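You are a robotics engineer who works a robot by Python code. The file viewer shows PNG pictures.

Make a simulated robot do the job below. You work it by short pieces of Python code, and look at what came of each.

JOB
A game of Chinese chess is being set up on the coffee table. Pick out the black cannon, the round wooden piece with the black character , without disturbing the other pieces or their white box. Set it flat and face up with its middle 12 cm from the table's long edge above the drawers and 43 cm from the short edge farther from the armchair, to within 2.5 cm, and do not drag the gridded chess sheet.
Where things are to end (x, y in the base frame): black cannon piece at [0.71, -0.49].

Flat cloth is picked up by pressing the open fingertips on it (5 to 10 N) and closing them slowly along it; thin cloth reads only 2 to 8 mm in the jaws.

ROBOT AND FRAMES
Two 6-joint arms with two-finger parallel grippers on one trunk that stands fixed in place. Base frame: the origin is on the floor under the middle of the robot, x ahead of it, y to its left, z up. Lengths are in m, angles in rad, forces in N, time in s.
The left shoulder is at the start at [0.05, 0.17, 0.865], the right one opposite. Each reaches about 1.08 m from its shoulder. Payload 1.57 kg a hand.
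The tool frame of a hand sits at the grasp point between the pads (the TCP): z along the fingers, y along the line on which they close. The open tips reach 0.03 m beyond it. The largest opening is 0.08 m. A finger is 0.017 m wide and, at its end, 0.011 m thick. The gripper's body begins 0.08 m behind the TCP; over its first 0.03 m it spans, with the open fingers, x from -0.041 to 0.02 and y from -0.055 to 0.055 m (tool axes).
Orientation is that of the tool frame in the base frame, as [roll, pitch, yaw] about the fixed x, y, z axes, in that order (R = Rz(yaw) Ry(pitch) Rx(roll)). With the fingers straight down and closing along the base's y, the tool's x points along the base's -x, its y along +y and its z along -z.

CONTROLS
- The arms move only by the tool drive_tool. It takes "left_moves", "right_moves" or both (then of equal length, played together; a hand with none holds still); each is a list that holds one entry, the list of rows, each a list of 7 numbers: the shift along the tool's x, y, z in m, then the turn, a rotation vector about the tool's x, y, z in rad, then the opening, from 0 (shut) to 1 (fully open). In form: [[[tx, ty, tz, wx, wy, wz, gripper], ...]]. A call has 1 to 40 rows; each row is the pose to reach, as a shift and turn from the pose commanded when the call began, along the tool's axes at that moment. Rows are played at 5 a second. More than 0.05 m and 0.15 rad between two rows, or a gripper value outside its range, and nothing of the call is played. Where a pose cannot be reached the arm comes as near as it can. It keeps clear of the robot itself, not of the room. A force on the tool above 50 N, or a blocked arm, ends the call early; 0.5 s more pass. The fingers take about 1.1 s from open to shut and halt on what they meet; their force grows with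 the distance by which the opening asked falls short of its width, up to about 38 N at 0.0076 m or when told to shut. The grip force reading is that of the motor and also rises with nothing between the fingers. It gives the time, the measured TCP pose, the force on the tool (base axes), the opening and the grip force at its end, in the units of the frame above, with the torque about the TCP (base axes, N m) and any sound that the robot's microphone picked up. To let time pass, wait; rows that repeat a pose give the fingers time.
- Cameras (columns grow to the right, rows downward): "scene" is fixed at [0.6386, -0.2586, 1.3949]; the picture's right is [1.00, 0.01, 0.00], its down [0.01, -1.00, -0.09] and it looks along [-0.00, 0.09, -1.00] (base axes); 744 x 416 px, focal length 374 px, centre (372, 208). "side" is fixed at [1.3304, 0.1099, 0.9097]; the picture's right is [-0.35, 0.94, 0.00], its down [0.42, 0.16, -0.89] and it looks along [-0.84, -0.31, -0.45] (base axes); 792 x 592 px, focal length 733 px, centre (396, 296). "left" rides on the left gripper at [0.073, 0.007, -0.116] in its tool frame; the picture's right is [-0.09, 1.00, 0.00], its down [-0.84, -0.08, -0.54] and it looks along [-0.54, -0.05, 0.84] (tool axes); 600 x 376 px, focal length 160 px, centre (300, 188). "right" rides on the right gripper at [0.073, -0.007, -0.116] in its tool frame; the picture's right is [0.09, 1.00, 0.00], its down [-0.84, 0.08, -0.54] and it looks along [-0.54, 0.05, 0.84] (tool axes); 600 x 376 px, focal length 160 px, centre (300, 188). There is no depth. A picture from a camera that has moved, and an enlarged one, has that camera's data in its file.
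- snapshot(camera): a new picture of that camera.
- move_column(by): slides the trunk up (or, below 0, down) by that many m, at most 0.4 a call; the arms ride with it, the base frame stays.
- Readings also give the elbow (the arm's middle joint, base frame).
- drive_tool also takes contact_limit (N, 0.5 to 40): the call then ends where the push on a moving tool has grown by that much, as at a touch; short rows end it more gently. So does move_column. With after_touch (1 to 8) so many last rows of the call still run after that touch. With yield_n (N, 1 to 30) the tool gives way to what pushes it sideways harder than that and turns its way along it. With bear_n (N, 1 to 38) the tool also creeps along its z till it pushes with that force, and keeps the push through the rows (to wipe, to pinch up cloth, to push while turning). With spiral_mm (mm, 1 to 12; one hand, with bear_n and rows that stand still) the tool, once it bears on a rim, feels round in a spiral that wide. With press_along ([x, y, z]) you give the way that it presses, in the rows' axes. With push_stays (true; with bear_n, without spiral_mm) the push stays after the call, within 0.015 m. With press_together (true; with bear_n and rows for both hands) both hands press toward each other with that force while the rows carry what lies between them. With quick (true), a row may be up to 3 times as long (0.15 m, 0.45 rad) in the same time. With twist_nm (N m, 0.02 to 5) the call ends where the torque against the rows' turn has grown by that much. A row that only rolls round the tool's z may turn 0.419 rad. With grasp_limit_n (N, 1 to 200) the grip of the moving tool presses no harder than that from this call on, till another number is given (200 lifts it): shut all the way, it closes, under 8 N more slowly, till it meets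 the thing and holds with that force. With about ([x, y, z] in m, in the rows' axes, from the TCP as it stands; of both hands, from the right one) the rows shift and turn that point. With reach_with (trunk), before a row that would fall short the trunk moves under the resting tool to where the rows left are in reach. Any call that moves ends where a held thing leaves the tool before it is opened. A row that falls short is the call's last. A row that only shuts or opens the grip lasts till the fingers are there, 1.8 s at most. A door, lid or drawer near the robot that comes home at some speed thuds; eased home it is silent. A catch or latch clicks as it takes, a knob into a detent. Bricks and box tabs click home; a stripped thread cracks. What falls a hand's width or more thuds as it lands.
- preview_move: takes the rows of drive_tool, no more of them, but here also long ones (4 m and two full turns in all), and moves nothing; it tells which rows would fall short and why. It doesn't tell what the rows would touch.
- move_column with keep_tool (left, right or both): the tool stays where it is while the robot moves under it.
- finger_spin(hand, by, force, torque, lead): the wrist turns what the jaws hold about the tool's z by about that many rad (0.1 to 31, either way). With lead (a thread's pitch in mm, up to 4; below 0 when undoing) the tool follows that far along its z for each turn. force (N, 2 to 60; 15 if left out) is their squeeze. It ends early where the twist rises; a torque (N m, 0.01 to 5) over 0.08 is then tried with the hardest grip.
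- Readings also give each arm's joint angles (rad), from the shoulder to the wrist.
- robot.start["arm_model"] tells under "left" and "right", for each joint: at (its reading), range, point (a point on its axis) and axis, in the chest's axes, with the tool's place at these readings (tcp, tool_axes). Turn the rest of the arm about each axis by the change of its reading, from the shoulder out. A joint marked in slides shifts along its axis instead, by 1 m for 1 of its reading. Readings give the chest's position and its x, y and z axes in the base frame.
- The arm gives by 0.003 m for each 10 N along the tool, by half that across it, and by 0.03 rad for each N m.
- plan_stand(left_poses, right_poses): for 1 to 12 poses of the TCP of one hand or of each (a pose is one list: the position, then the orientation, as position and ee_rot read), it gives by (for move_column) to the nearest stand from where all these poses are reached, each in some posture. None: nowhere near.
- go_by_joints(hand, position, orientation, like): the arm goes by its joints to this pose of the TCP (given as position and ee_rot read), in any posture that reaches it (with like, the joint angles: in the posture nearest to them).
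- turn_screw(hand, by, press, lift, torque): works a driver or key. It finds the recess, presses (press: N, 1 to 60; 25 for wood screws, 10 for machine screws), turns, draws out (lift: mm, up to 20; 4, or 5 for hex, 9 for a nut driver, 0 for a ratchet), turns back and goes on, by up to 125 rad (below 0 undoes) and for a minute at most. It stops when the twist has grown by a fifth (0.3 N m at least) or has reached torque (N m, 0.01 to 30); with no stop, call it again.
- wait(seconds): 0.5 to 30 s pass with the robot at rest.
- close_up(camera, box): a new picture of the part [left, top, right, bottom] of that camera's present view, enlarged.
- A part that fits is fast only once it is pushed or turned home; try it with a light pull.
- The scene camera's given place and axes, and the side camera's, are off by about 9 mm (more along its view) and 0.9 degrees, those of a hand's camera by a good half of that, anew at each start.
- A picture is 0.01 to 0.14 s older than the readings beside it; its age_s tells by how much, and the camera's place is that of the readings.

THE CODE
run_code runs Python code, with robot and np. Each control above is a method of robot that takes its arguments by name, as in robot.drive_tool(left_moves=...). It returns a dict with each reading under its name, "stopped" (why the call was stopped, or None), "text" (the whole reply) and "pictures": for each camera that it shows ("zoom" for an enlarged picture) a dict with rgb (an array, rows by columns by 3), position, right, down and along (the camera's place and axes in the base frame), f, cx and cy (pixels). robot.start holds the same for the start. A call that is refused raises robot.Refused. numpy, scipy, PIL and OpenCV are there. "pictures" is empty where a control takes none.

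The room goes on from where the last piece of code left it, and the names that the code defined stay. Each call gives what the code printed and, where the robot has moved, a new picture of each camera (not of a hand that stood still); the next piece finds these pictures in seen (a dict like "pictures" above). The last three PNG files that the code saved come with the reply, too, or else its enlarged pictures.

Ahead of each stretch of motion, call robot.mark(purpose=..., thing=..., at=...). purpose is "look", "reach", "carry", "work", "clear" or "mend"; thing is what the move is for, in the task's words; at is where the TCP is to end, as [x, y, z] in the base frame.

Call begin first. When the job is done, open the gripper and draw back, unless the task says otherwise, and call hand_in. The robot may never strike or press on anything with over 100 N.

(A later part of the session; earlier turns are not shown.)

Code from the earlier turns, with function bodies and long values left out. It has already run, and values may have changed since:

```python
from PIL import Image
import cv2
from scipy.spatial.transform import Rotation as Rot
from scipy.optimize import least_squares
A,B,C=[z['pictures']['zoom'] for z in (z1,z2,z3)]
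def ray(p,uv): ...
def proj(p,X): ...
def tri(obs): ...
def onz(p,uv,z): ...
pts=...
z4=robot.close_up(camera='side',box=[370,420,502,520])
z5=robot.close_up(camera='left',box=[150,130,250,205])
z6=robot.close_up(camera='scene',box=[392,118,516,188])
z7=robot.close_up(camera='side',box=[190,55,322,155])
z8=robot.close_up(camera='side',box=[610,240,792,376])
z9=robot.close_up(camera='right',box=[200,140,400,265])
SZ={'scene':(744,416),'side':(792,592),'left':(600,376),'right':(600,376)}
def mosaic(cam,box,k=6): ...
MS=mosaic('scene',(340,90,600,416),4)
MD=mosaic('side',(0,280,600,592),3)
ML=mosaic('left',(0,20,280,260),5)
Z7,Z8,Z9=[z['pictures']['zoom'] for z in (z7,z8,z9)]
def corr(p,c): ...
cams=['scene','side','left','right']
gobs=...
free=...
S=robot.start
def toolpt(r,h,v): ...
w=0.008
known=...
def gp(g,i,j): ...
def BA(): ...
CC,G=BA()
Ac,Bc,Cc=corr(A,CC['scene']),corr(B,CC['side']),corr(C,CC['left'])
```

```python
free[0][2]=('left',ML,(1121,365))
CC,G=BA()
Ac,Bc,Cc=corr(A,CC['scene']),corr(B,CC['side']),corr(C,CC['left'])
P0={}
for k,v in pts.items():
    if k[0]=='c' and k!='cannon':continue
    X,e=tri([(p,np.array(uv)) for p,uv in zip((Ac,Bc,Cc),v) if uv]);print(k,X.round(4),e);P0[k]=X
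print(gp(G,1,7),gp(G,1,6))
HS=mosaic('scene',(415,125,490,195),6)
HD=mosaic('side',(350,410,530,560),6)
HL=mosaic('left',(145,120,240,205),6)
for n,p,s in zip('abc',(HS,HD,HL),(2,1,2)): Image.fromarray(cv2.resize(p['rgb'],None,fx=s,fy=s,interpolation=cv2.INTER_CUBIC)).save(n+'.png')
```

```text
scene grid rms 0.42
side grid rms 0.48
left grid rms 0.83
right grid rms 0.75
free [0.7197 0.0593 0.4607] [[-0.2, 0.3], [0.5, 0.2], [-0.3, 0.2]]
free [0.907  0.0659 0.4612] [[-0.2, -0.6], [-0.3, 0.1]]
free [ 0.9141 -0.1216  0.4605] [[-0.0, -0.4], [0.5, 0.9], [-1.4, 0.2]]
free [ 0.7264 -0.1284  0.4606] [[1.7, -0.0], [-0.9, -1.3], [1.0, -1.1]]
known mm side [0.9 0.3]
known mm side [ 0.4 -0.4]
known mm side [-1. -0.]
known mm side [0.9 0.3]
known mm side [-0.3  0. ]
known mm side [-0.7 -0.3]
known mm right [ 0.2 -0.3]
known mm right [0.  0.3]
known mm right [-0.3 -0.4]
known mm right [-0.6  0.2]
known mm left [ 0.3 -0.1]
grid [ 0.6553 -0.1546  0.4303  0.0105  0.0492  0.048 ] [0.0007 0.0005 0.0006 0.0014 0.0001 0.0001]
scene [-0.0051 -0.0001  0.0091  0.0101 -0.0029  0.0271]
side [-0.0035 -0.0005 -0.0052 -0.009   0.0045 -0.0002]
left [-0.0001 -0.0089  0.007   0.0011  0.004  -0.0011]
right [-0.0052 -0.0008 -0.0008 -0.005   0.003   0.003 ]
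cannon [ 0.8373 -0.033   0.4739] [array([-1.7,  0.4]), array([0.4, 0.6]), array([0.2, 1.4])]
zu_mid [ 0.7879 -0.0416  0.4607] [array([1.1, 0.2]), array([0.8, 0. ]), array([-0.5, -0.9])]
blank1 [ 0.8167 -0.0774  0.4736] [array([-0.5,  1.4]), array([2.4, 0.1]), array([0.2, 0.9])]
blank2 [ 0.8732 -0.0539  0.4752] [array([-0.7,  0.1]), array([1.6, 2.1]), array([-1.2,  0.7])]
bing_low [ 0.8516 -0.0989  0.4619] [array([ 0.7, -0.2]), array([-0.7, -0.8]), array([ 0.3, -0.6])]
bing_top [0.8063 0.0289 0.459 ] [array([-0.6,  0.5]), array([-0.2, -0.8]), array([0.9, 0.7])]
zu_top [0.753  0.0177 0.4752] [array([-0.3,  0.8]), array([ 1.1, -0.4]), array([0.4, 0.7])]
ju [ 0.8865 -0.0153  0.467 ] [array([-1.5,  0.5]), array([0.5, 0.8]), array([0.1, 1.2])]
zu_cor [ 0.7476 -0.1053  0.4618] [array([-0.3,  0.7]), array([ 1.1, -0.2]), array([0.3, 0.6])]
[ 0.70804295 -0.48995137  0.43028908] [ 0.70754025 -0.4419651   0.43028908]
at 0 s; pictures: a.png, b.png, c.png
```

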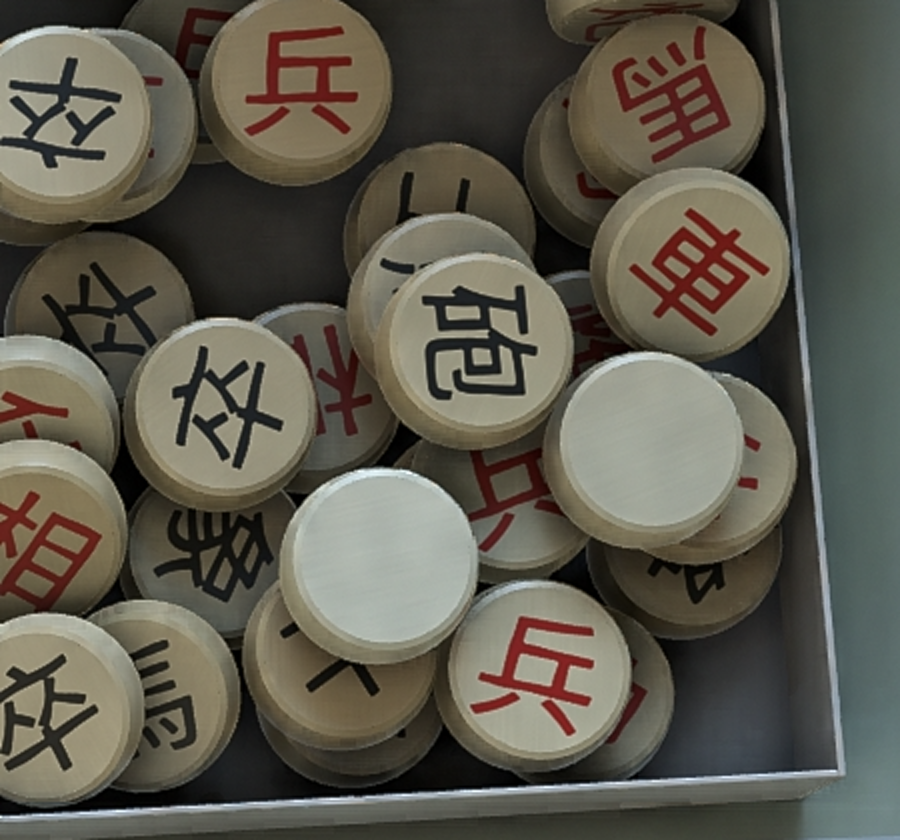

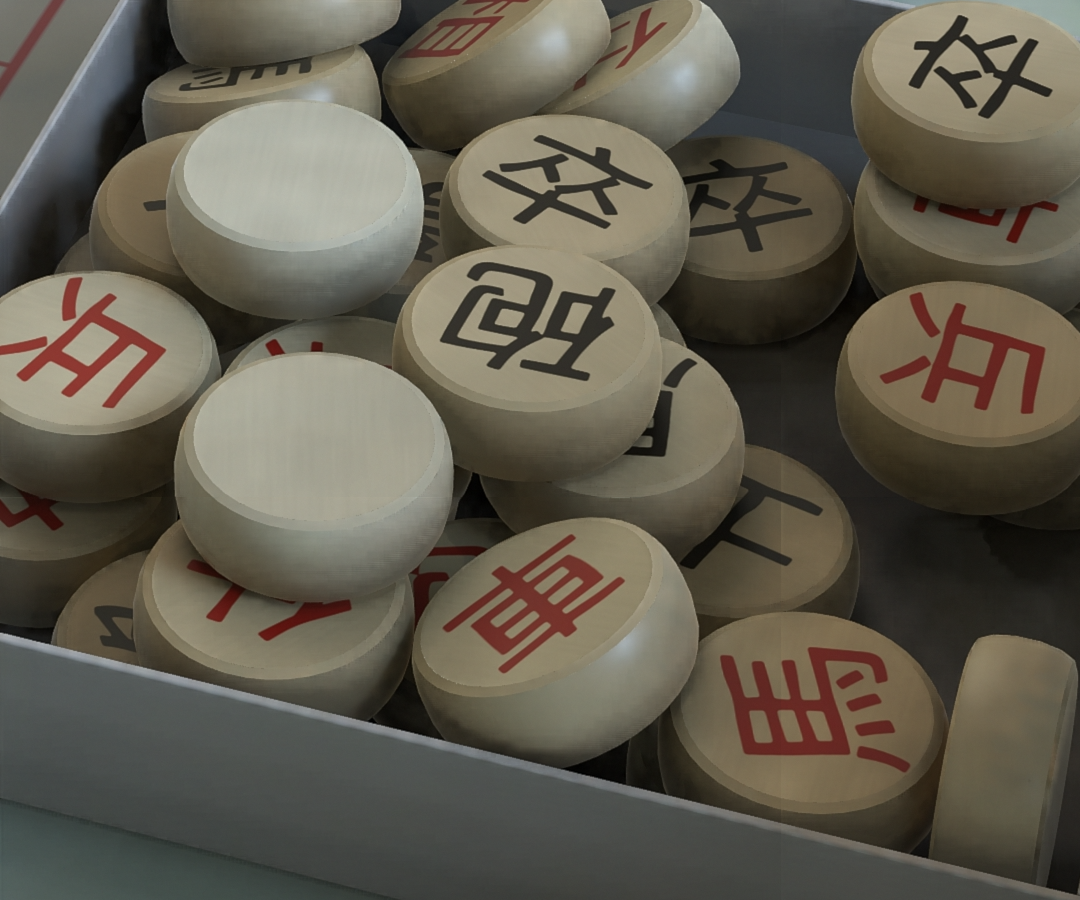

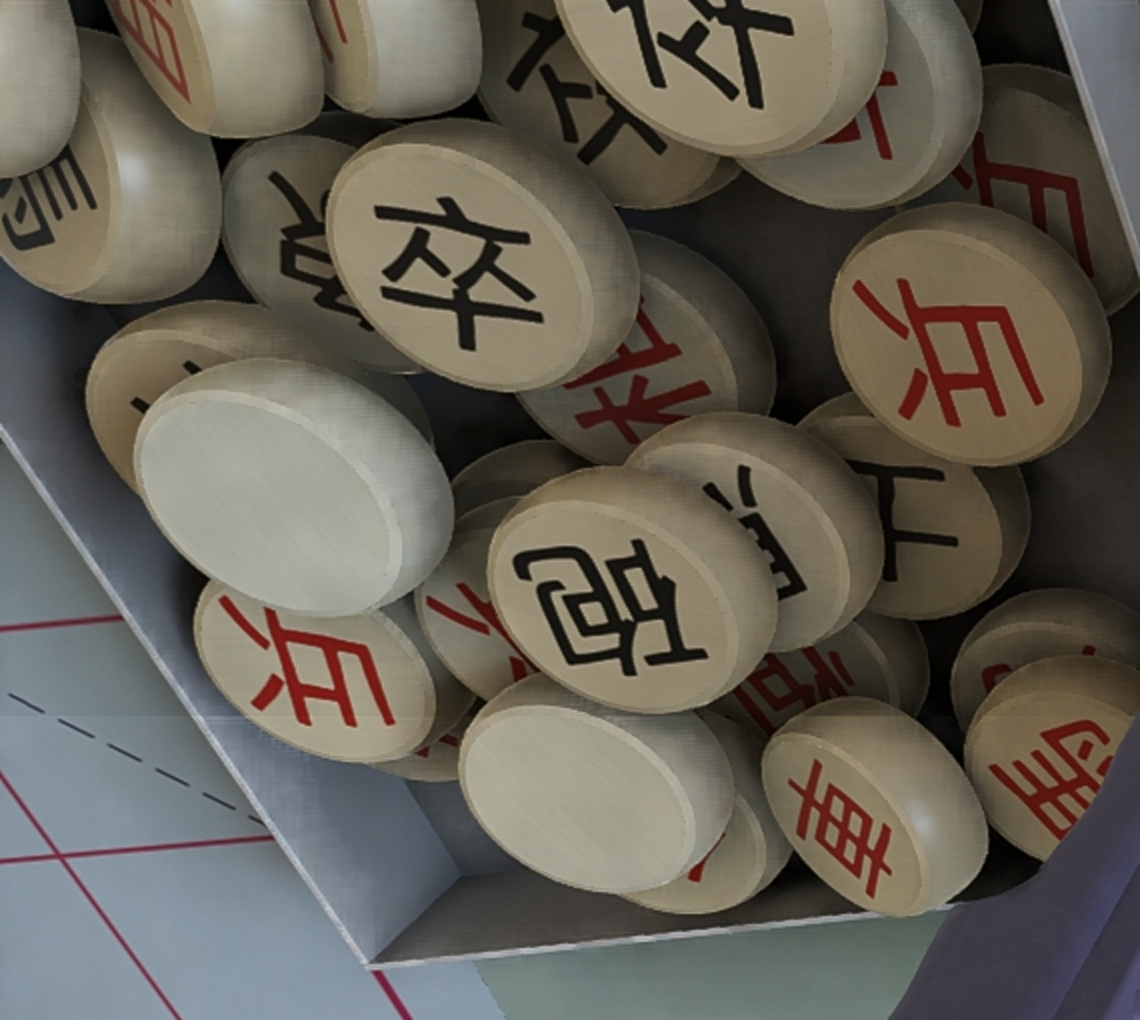

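```python
def scaled(p,s):
    q=dict(p);q['f']=p['f']*s;q['cx']=p['cx']*s;q['cy']=p['cy']*s;q['rgb']=cv2.resize(p['rgb'],None,fx=s,fy=s,interpolation=cv2.INTER_CUBIC);return q
V=[corr(scaled(HS,2),CC['scene']),corr(HD,CC['side']),corr(scaled(HL,2),CC['left'])]
face={'cannon':[[(392,345),(561,345),(477,261),(477,428)],[(411,313),(525,246),(647,332),(535,401),(450,375),(615,382)],[(497,585),(585,500),(729,630),(645,710),(680,539),(545,668)]],
'blank1':[[(297,560),(467,560),(383,476),(383,644)],[(184,175),(300,101),(408,175),(296,242)],[(143,485),(230,401),(389,540),(310,613)]],
'blank2':[[(562,442),(731,442),(647,358),(647,526)],[(193,432),(320,353),(443,443),(320,521)],[(467,785),(560,716),(683,825),(600,890)]],
'zu':[[(139,405),(305,405),(222,324),(222,488)],[(456,182),(560,116),(676,195),(600,254)],[(338,240),(430,147),(577,300),(500,387)]],
'ju':[[(616,270),(780,270),(700,190),(697,352)],[(422,642),(590,520),(652,570),(485,685)],[(769,775),(810,737),(916,865),(885,907)]],
'under':[[(363,305),(447,221),(390,243),(505,245)],[(728,410),(610,488),(690,353),(700,461)],[(690,455),(851,580),(790,495),(815,637)]]}
P0['zu']=P0['zu_mid'];P0['under']=np.array([0.834,-0.022,0.46])
def nrm(a): n=np.array([a[0],a[1],1.]);return n/np.linalg.norm(n)
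def fitface(obs,X0,views,r=None):
    def res(x):
        n=nrm(x[3:5]);o=[]
        for p,uvs in zip(views,obs):
            for uv in uvs:
                c,d=ray(p,uv);X=c+d*((x[:3]-c)@n)/(d@n);o.append(np.linalg.norm(X-x[:3])-(r or x[5]))
        return np.array(o)*1e3
    s=least_squares(res,np.r_[X0,0,0,0.0175],x_scale=[.01,.01,.01,.3,.3,.01]);return s.x,np.sqrt((s.fun**2).mean())
PC={}
for k in face:
    x,e=fitface(face[k],P0[k],V);PC[k]=x;print(k,x.round(4),round(e,2))
TH=0.014
prof=[(0,0.0175),(0.0006,0.019),(0.0035,0.0202),(0.007,0.0205),(0.0105,0.0202),(0.0134,0.019),(0.014,0.0175)]
def rings(x,prof=prof,N=120):
    n=nrm(x[3:5]);u=np.cross([0,1,0],n);u/=np.linalg.norm(u);v=np.cross(n,u);t=np.linspace(0,2*np.pi,N)
    return [x[:3]-n*h+r*(np.outer(np.cos(t),u)+np.outer(np.sin(t),v)) for h,r in prof]
def overlay(p,PCs):
    im=p['rgb'].copy()
    for k,x in PCs.items():
        rs=rings(x);cv2.polylines(im,[(proj(p,rs[0])*16).astype(np.int32)],True,(0,255,0),1,cv2.LINE_AA,4)
        h=cv2.convexHull((proj(p,np.vstack(rs))*16).astype(np.int32));cv2.polylines(im,[h],True,(0,200,255),1,cv2.LINE_AA,4)
    return im
for n,p in zip('abc',V): Image.fromarray(overlay(p,PC)).save(n+'.png')
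```

```text
cannon [ 0.8388 -0.0322  0.4749 -0.038   0.0247  0.0178] 0.44
blank1 [ 0.8176 -0.0773  0.4754 -0.0049 -0.0053  0.0176] 0.27
blank2 [ 0.8734 -0.0538  0.4756  0.0031 -0.0275  0.0177] 0.47
zu [ 0.7883 -0.0411  0.4607  0.0035 -0.0382  0.0177] 0.46
ju [ 0.8866 -0.0161  0.4676 -0.0322 -0.5042  0.0173] 0.41
under [ 0.8373 -0.0206  0.4626  0.016   0.138   0.0184] 0.81
at 0 s; pictures: a.png, b.png, c.png
```

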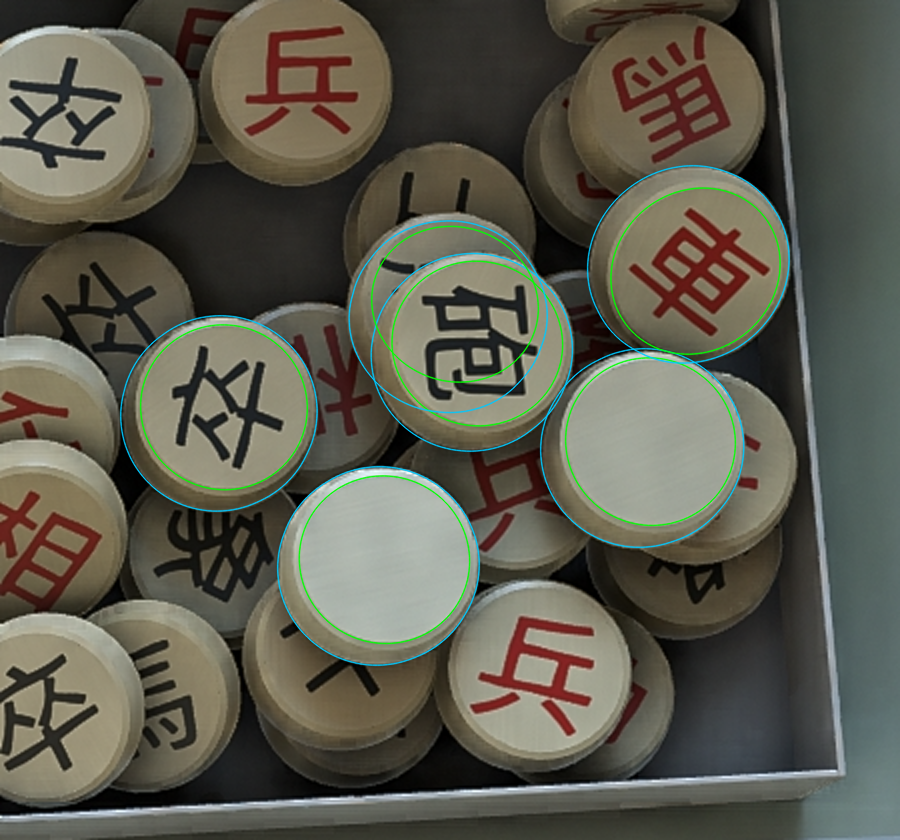

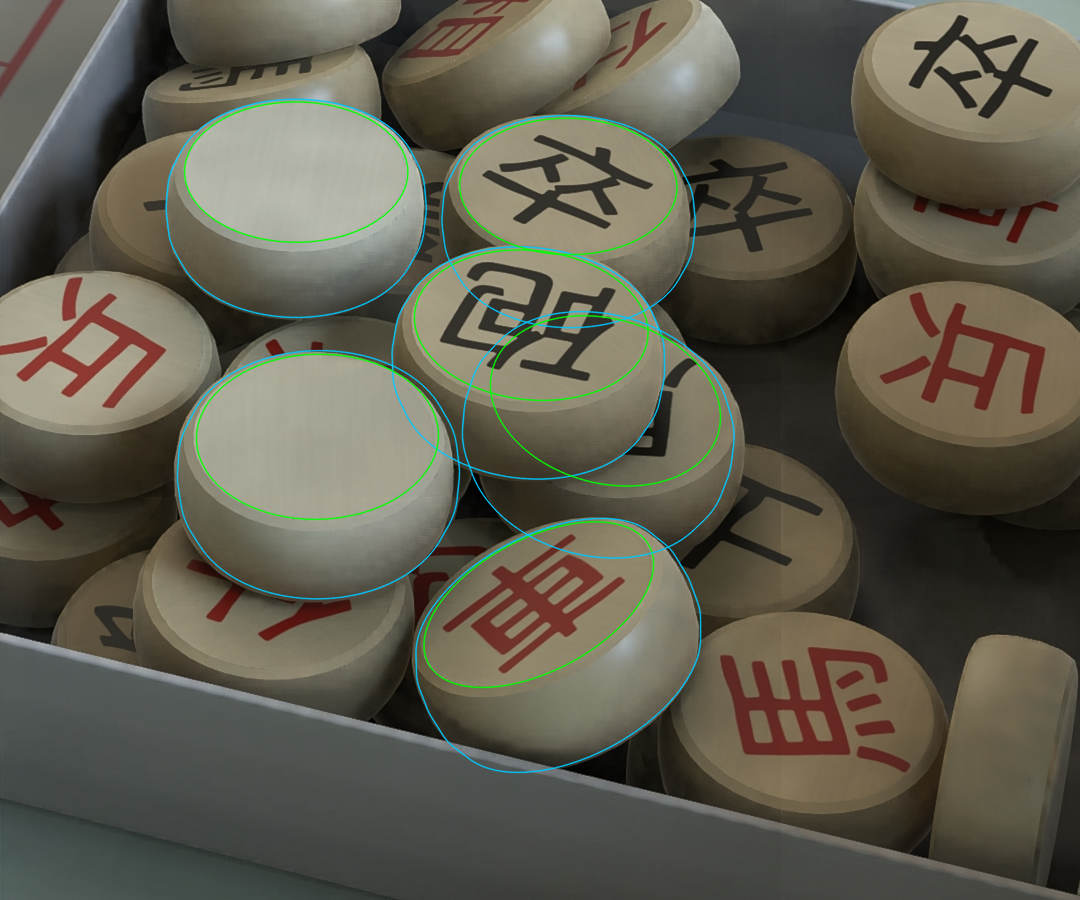

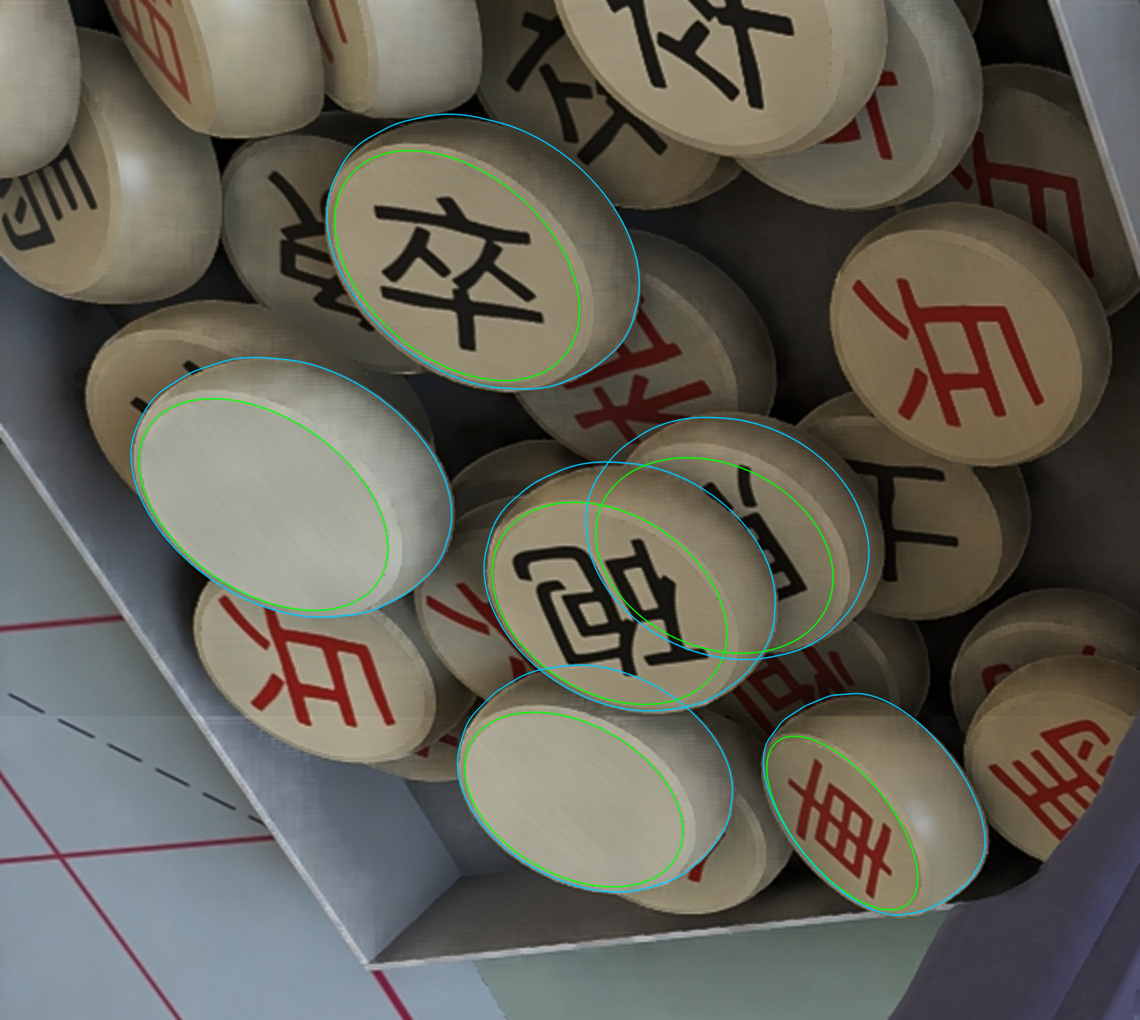

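```python
prof=[(0,0.0175),(0.0006,0.0187),(0.002,0.0193),(0.0035,0.0198),(0.005,0.020),(0.007,0.0201),(0.009,0.020),(0.0105,0.0198),(0.0134,0.0187),(0.014,0.0175)]
PC['under']=np.array([0.8352,-0.0195,0.4605,0,0,0.0177])
def cloud(x): return np.vstack(rings(x,[(0,r) for r in (0.004,.008,.012,.015)]+prof))
def clear(PCs,c,ang,lat,ax,op,ztip):
    a=np.array([np.cos(ang),np.sin(ang)]);b=np.array([-a[1],a[0]]);o={}
    for k,Pt in PCs.items():
        d=Pt[:,:2]-c;u=np.abs(d@a-ax);v=np.abs(d@b-lat)
        q=np.stack([np.maximum(op/2-u,u-op/2-0.011),v-0.0085,ztip-Pt[:,2]],1)
        o[k]=(np.linalg.norm(np.maximum(q,0),axis=1)+np.minimum(q.max(1),0)).min()
    return o
CL={k:cloud(x) for k,x in PC.items()}
c=PC['cannon'][:2]
for deg in list(range(0,50,4))+list(range(92,120,3)):
    best=[]
    for lat in (-.004,-.002,0,.002,.004):
        bb=max(((min(clear(CL,c,np.radians(deg),lat,ax,op,0.465).values()),ax,op) for ax in(-.002,-.001,0,.001,.002) for op in(.044,.046,.048,.050)))
        best.append(tuple(round(v*1e3,1) for v in bb))
    print(deg,[tuple(map(float,b)) for b in best])
```

```text
0 [(-5.4, 1.0, 44.0), (-5.4, 1.0, 44.0), (-4.8, -2.0, 44.0), (-3.7, -2.0, 44.0), (-2.1, -2.0, 44.0)]
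4 [(-5.2, 2.0, 50.0), (-5.1, 1.0, 46.0), (-3.8, -2.0, 44.0), (-2.1, -2.0, 44.0), (-0.6, -2.0, 44.0)]
8 [(-5.3, 2.0, 50.0), (-4.0, -2.0, 44.0), (-2.4, -2.0, 44.0), (-0.5, -2.0, 44.0), (-0.3, -2.0, 44.0)]
12 [(-4.1, -2.0, 44.0), (-2.4, -2.0, 44.0), (-0.4, 0.0, 44.0), (-0.3, -2.0, 44.0), (-0.3, -2.0, 44.0)]
16 [(-2.3, 2.0, 50.0), (-0.4, 0.0, 44.0), (0.1, -1.0, 44.0), (0.1, -1.0, 44.0), (0.1, -1.0, 44.0)]
20 [(-0.6, 0.0, 44.0), (0.3, -1.0, 44.0), (0.3, -1.0, 44.0), (0.3, -1.0, 44.0), (0.3, -1.0, 44.0)]
24 [(0.3, -1.0, 44.0), (0.4, -1.0, 44.0), (0.4, -1.0, 44.0), (0.4, -1.0, 44.0), (0.4, -1.0, 44.0)]
28 [(-0.8, 1.0, 44.0), (0.2, -1.0, 44.0), (0.3, -1.0, 44.0), (0.3, -1.0, 44.0), (0.3, -1.0, 44.0)]
32 [(-1.4, 2.0, 44.0), (-0.7, 0.0, 44.0), (0.1, -1.0, 44.0), (0.1, -1.0, 44.0), (0.1, -1.0, 44.0)]
36 [(-2.1, 2.0, 44.0), (-1.5, 2.0, 44.0), (-0.9, 0.0, 44.0), (-0.0, -1.0, 44.0), (0.6, -1.0, 44.0)]
40 [(-2.4, 2.0, 44.0), (-1.7, 2.0, 44.0), (-1.3, 1.0, 44.0), (-0.6, 0.0, 44.0), (0.3, 0.0, 44.0)]
44 [(-2.6, 2.0, 44.0), (-2.1, 2.0, 44.0), (-1.3, 2.0, 44.0), (-0.4, 2.0, 44.0), (-0.0, 1.0, 44.0)]
48 [(-2.7, 2.0, 44.0), (-2.4, 2.0, 44.0), (-1.6, 2.0, 44.0), (-1.2, 2.0, 44.0), (-0.3, 2.0, 44.0)]
92 [(1.3, 2.0, 48.0), (0.3, 2.0, 46.0), (-0.4, 2.0, 44.0), (-1.3, 2.0, 44.0), (-2.0, 2.0, 44.0)]
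95 [(0.3, -2.0, 50.0), (0.9, 2.0, 48.0), (-0.1, 2.0, 46.0), (-0.8, 2.0, 44.0), (-1.8, 2.0, 44.0)]
98 [(-1.1, -2.0, 50.0), (0.7, -2.0, 50.0), (0.7, 2.0, 46.0), (-0.3, 2.0, 44.0), (-1.3, 2.0, 44.0)]
101 [(-2.6, -1.0, 50.0), (-0.7, -2.0, 50.0), (1.3, 2.0, 50.0), (0.6, 2.0, 46.0), (-0.4, 2.0, 44.0)]
104 [(-4.0, 2.0, 46.0), (-2.2, 2.0, 44.0), (-0.2, 2.0, 50.0), (1.6, 2.0, 48.0), (-0.0, 2.0, 46.0)]
107 [(-4.9, 2.0, 44.0), (-3.5, 2.0, 44.0), (-1.6, 2.0, 44.0), (0.2, 2.0, 50.0), (1.2, 2.0, 48.0)]
110 [(-5.0, -2.0, 50.0), (-4.3, 2.0, 44.0), (-2.9, 2.0, 44.0), (-1.3, 2.0, 44.0), (0.6, 2.0, 50.0)]
113 [(-5.4, 2.0, 44.0), (-5.0, 2.0, 44.0), (-4.0, 2.0, 44.0), (-2.4, 2.0, 44.0), (-0.8, 2.0, 44.0)]
116 [(-5.4, 2.0, 44.0), (-5.4, 2.0, 44.0), (-4.8, 2.0, 44.0), (-3.5, 2.0, 44.0), (-1.9, 2.0, 44.0)]
119 [(-5.4, 2.0, 48.0), (-5.4, 2.0, 48.0), (-5.4, 2.0, 50.0), (-4.4, 2.0, 44.0), (-2.9, 2.0, 44.0)]
at 0 s; pictures: none, as the robot has not moved
```

```python
b1=robot.close_up(camera='side',box=[590,340,792,592])['pictures']['zoom']
b2=robot.close_up(camera='scene',box=[340,0,560,123])['pictures']['zoom']
b3=robot.close_up(camera='left',box=[230,105,450,260])['pictures']['zoom']
for n,p in zip('abc',(b1,b2,b3)): Image.fromarray(p['rgb']).save(n+'.png')
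def Rdown(yawdeg): return Rot.from_euler('xyz',[np.pi,0,np.pi+np.radians(yawdeg)])
def rows(p0,R0,p1,R1,g0,g1,n):
    d=R0.inv().apply(np.array(p1)-p0);w=(R0.inv()*R1).as_rotvec();o=[]
    for i in range(1,n+1):
        t=i/n;s=t*t*(3-2*t);o.append([float(v) for v in (*(d*s),*(w*s),g0+(g1-g0)*s)])
    return o
def pose(r,h): return np.array(r[h+'_position']),Rot.from_euler('xyz',r[h+'_ee_rot'])
for deg in (100,101,102,103,104):
    print(deg,[(lat,{k:round(float(v)*1e3,1) for k,v in clear(CL,c,np.radians(deg),lat,.001,.047,0.465).items() if k in('blank1','blank2','cannon')}) for lat in(0,.001)])
pr,Rr=pose(S,'right');pl,Rl=pose(S,'left')
a=np.array([np.cos(np.radians(101)),np.sin(np.radians(101))])
gxy=c+a*0.001;print(gxy)
RR=rows(pr,Rr,[*gxy,pr[2]],Rdown(11),1,0.047/0.08,20);LR=rows(pl,Rl,[0.51,pl[1],pl[2]],Rl,1,1,20)
print(robot.preview_move(left_moves=[LR],right_moves=[RR])['text'])
```

```text
100 [(0, {'cannon': 2.2, 'blank1': 1.3, 'blank2': 1.8}), (0.001, {'cannon': 2.2, 'blank1': 0.4, 'blank2': 2.8})]
101 [(0, {'cannon': 2.2, 'blank1': 1.9, 'blank2': 1.3}), (0.001, {'cannon': 2.2, 'blank1': 0.9, 'blank2': 2.3})]
102 [(0, {'cannon': 2.2, 'blank1': 2.3, 'blank2': 0.8}), (0.001, {'cannon': 2.2, 'blank1': 1.5, 'blank2': 1.8})]
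103 [(0, {'cannon': 2.2, 'blank1': 2.8, 'blank2': 0.3}), (0.001, {'cannon': 2.2, 'blank1': 1.9, 'blank2': 1.3})]
104 [(0, {'cannon': 2.2, 'blank1': 3.4, 'blank2': -0.2}), (0.001, {'cannon': 2.2, 'blank1': 2.4, 'blank2': 0.8})]
[ 0.8385648  -0.03120831]
right hand would fall short: row 10, 11, 12, 13, 14, 15, 16, 17, 18 (row 10: the arm can't take that pose from this posture; short by 0.011 m and 0.0 rad; another posture of the arm reaches the last pose; with reach_with the robot looks for a place from which the rows are in reach)
at 0 s; pictures: scene, side, a.png, b.png, c.png
```

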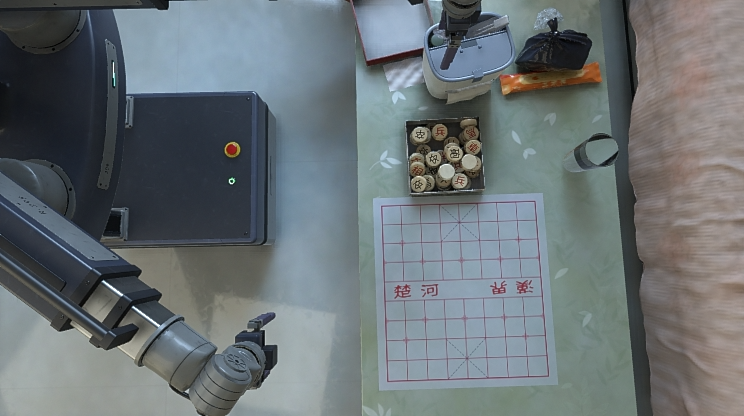

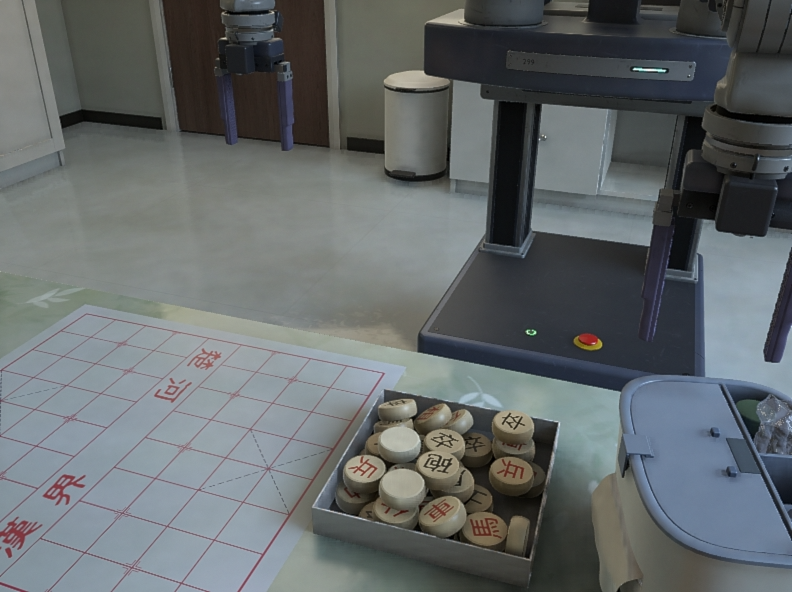

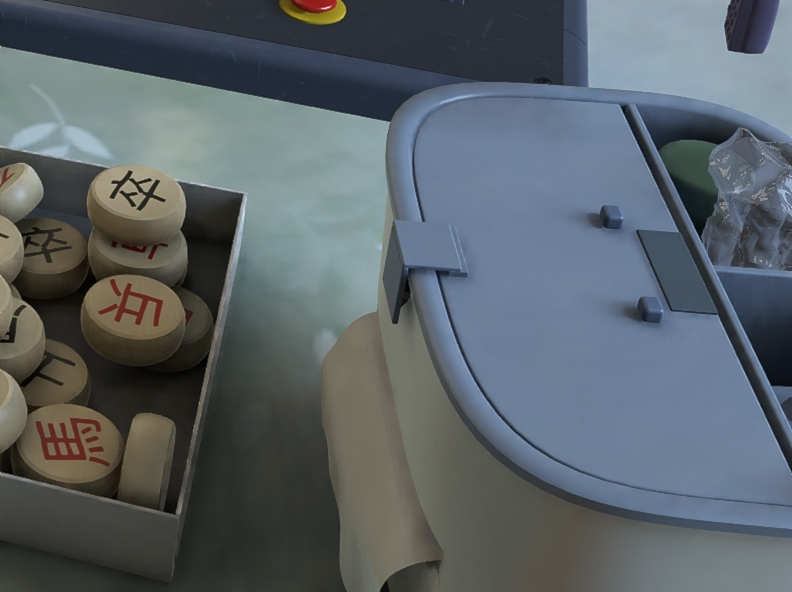

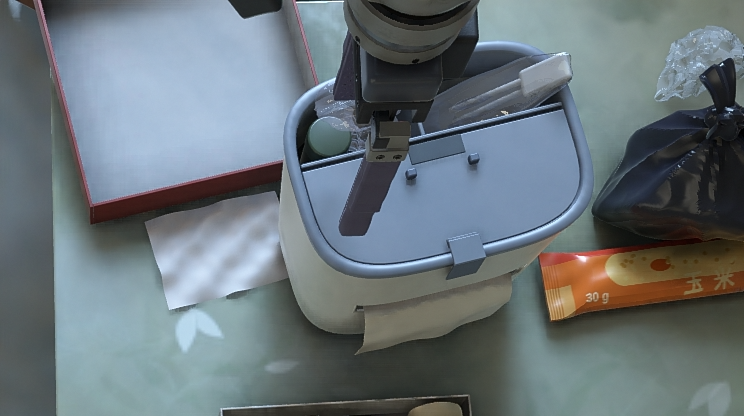

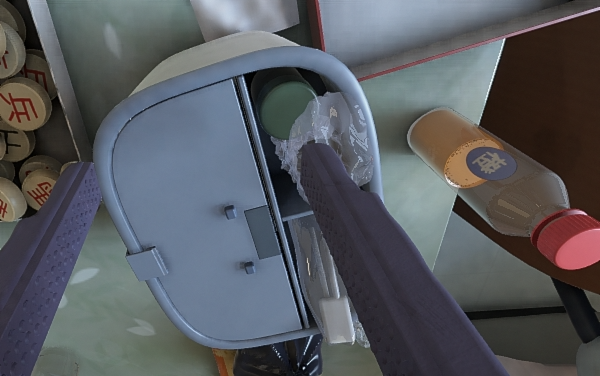

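```python
print(tri([(corr(b1,CC['side']),np.array((611,212))),(corr(b2,CC['scene']),np.array((411,173))),(corr(b3,CC['left']),np.array((230,212)))]))
for n in (22,25,28,32,40):
    RR=rows(pr,Rr,[*gxy,pr[2]],Rdown(10.7),1,0.047/0.08,n);LR=rows(pl,Rl,[0.51,pl[1],pl[2]],Rl,1,1,n)
    print(n,robot.preview_move(left_moves=[LR],right_moves=[RR])['text'])
print(robot.preview_move(right_moves=[RR])['text'])
```

```text
(array([0.8423973 , 0.18152819, 0.57257343]), [array([1.1, 0.4]), array([-0.5,  0.3]), array([-0.3,  0.6])])
22 every row is in reach
25 every row is in reach
28 every row is in reach
32 every row is in reach
40 every row is in reach
every row is in reach
at 0 s; pictures: scene, side
```

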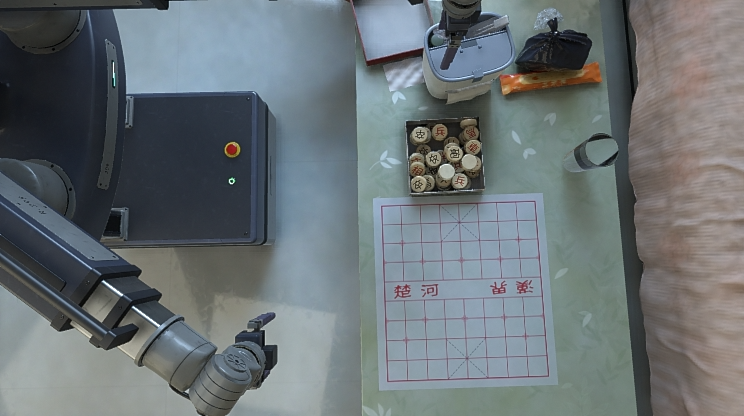

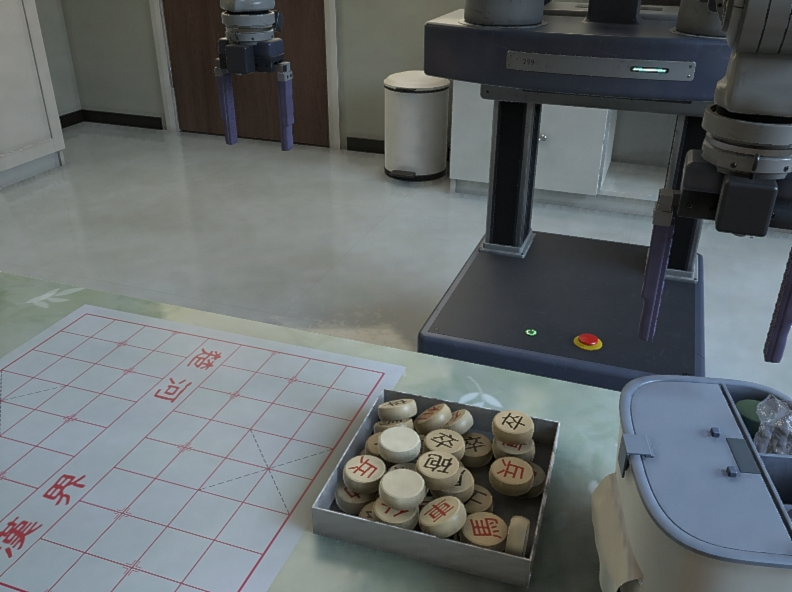

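```python
RR=rows(pr,Rr,[*gxy,pr[2]],Rdown(10.7),1,0.047/0.08,24);LR=rows(pl,Rl,[0.51,pl[1],pl[2]],Rl,1,1,24)
robot.mark(purpose='reach',thing='black cannon piece',at=[float(gxy[0]),float(gxy[1]),0.495])
r1=robot.drive_tool(left_moves=[LR],right_moves=[RR]);print(r1['text'])
```

```text
time_s: 4.5
left_position: [0.5679, 0.1711, 0.6448]
left_ee_rot: [3.142, -0.002, -3.14]
left_ft_force: [0.1, 0.3, -0.4]
left_wrist_torque: [-0.05, 0.02, -0.02]
left_finger_gap: 0.08
left_gripper_force: 0.0
left_joint angles: [0.002, 0.0, 0.047, 0.072, 0.0, -1.571, -0.002]
left_elbow: [0.4712, 0.174, 0.8668]
right_position: [0.7296, -0.1337, 0.6438]
right_ee_rot: [-3.141, 0.0, -3.004]
right_ft_force: [-0.1, -0.7, 0.3]
right_wrist_torque: [0.0, 0.0, -0.02]
right_finger_gap: 0.0534
right_gripper_force: 0.0
right_joint angles: [-0.052, 0.0, 0.14, 0.14, 0.0, -1.573, -0.084]
right_elbow: [0.6285, -0.1384, 0.8653]
right hand out of reach, approached as far as the arm can: row 17 (row 17: the arm can't take that pose from this posture; short by 0.031 m and 0.017 rad)
left joints allow a turn about the tool's z of: [2.967, -2.967]
right joints allow a turn about the tool's z of: [2.967, -2.793]
trunk travel left (down, up): [-0.37, 0.6]
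chest position: [0.0012, -0.0008, 0.8652]
chest axes: [[1.0, 0.0, -0.0005], [0.0, 1.0, 0.0], [0.0005, 0.0, 1.0]]
at 5 s; pictures: scene, right, left, side
```

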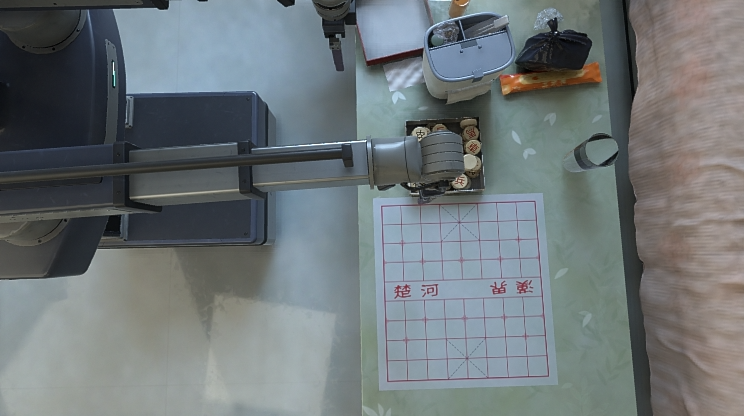

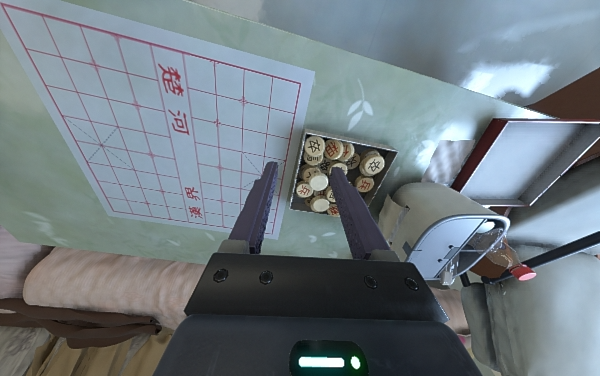

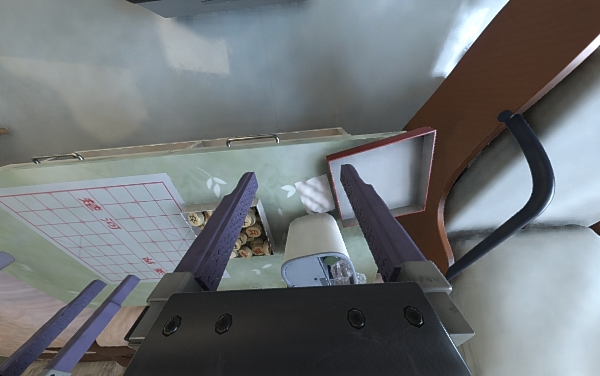

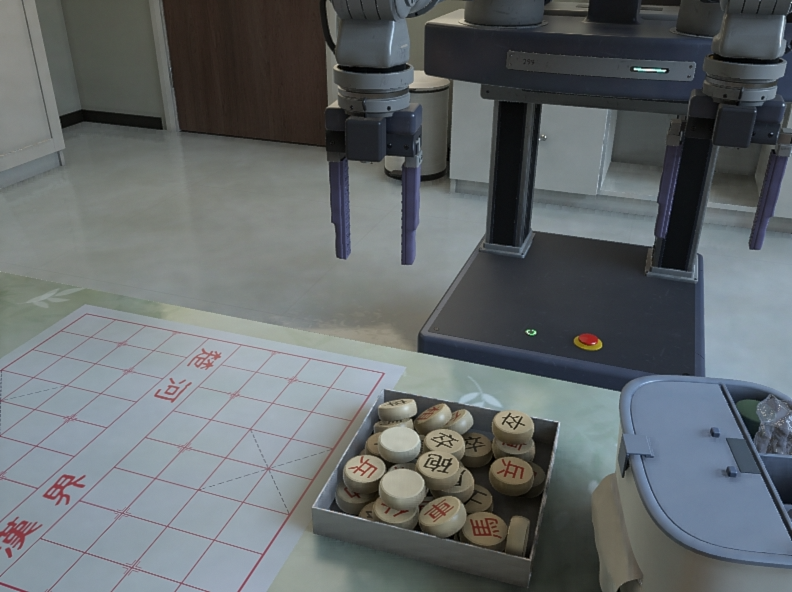

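```python
MR1=mosaic('right',(60,40,420,250),5)
ZS1=robot.close_up(camera='side',box=[310,180,442,279])['pictures']['zoom']
Image.fromarray(MR1['rgb']).save('a.png');Image.fromarray(ZS1['rgb']).save('b.png')
q=corr(MR1,CC['right'])
for ij in [(0,0),(1,2),(2,3),(4,3),(6,3),(4,8),(2,6),(4,6),(6,6),(7,7),(1,7)]:print(ij,proj(q,gp(G,*ij)).round(1))
Image.fromarray(overlay(q,PC)[400:950,1100:1750]).resize((1300,1100),Image.BICUBIC).save('c.png')
for sx in(-1,1):
    for sy in(-1,1):
        X=toolpt(r1,'right',[sx*w,sy*r1['right_finger_gap']/2,.03]);print(sx,sy,proj(q,X).round(1),proj(corr(ZS1,CC['side']),X).round(1))
```

```text
(0, 0) [1201.5  212. ]
(1, 2) [913.  302.1]
(2, 3) [783.3 412.6]
(4, 3) [796.3 638. ]
(6, 3) [806.  806.5]
(4, 8) [198.1 525.4]
(2, 6) [373.6 322.1]
(4, 6) [449.5 572.7]
(6, 6) [505.4 757.2]
(7, 7) [428.9 817.1]
(1, 7) [160.9 120.4]
-1 -1 [1090.9  681.6] [226.6 479.3]
-1 1 [1344.6  701.3] [547.1 509.5]
1 -1 [1092.3  610.4] [252.5 440. ]
1 1 [1359.7  632.5] [567.2 469.1]
at 5 s; pictures: a.png, b.png, c.png
```

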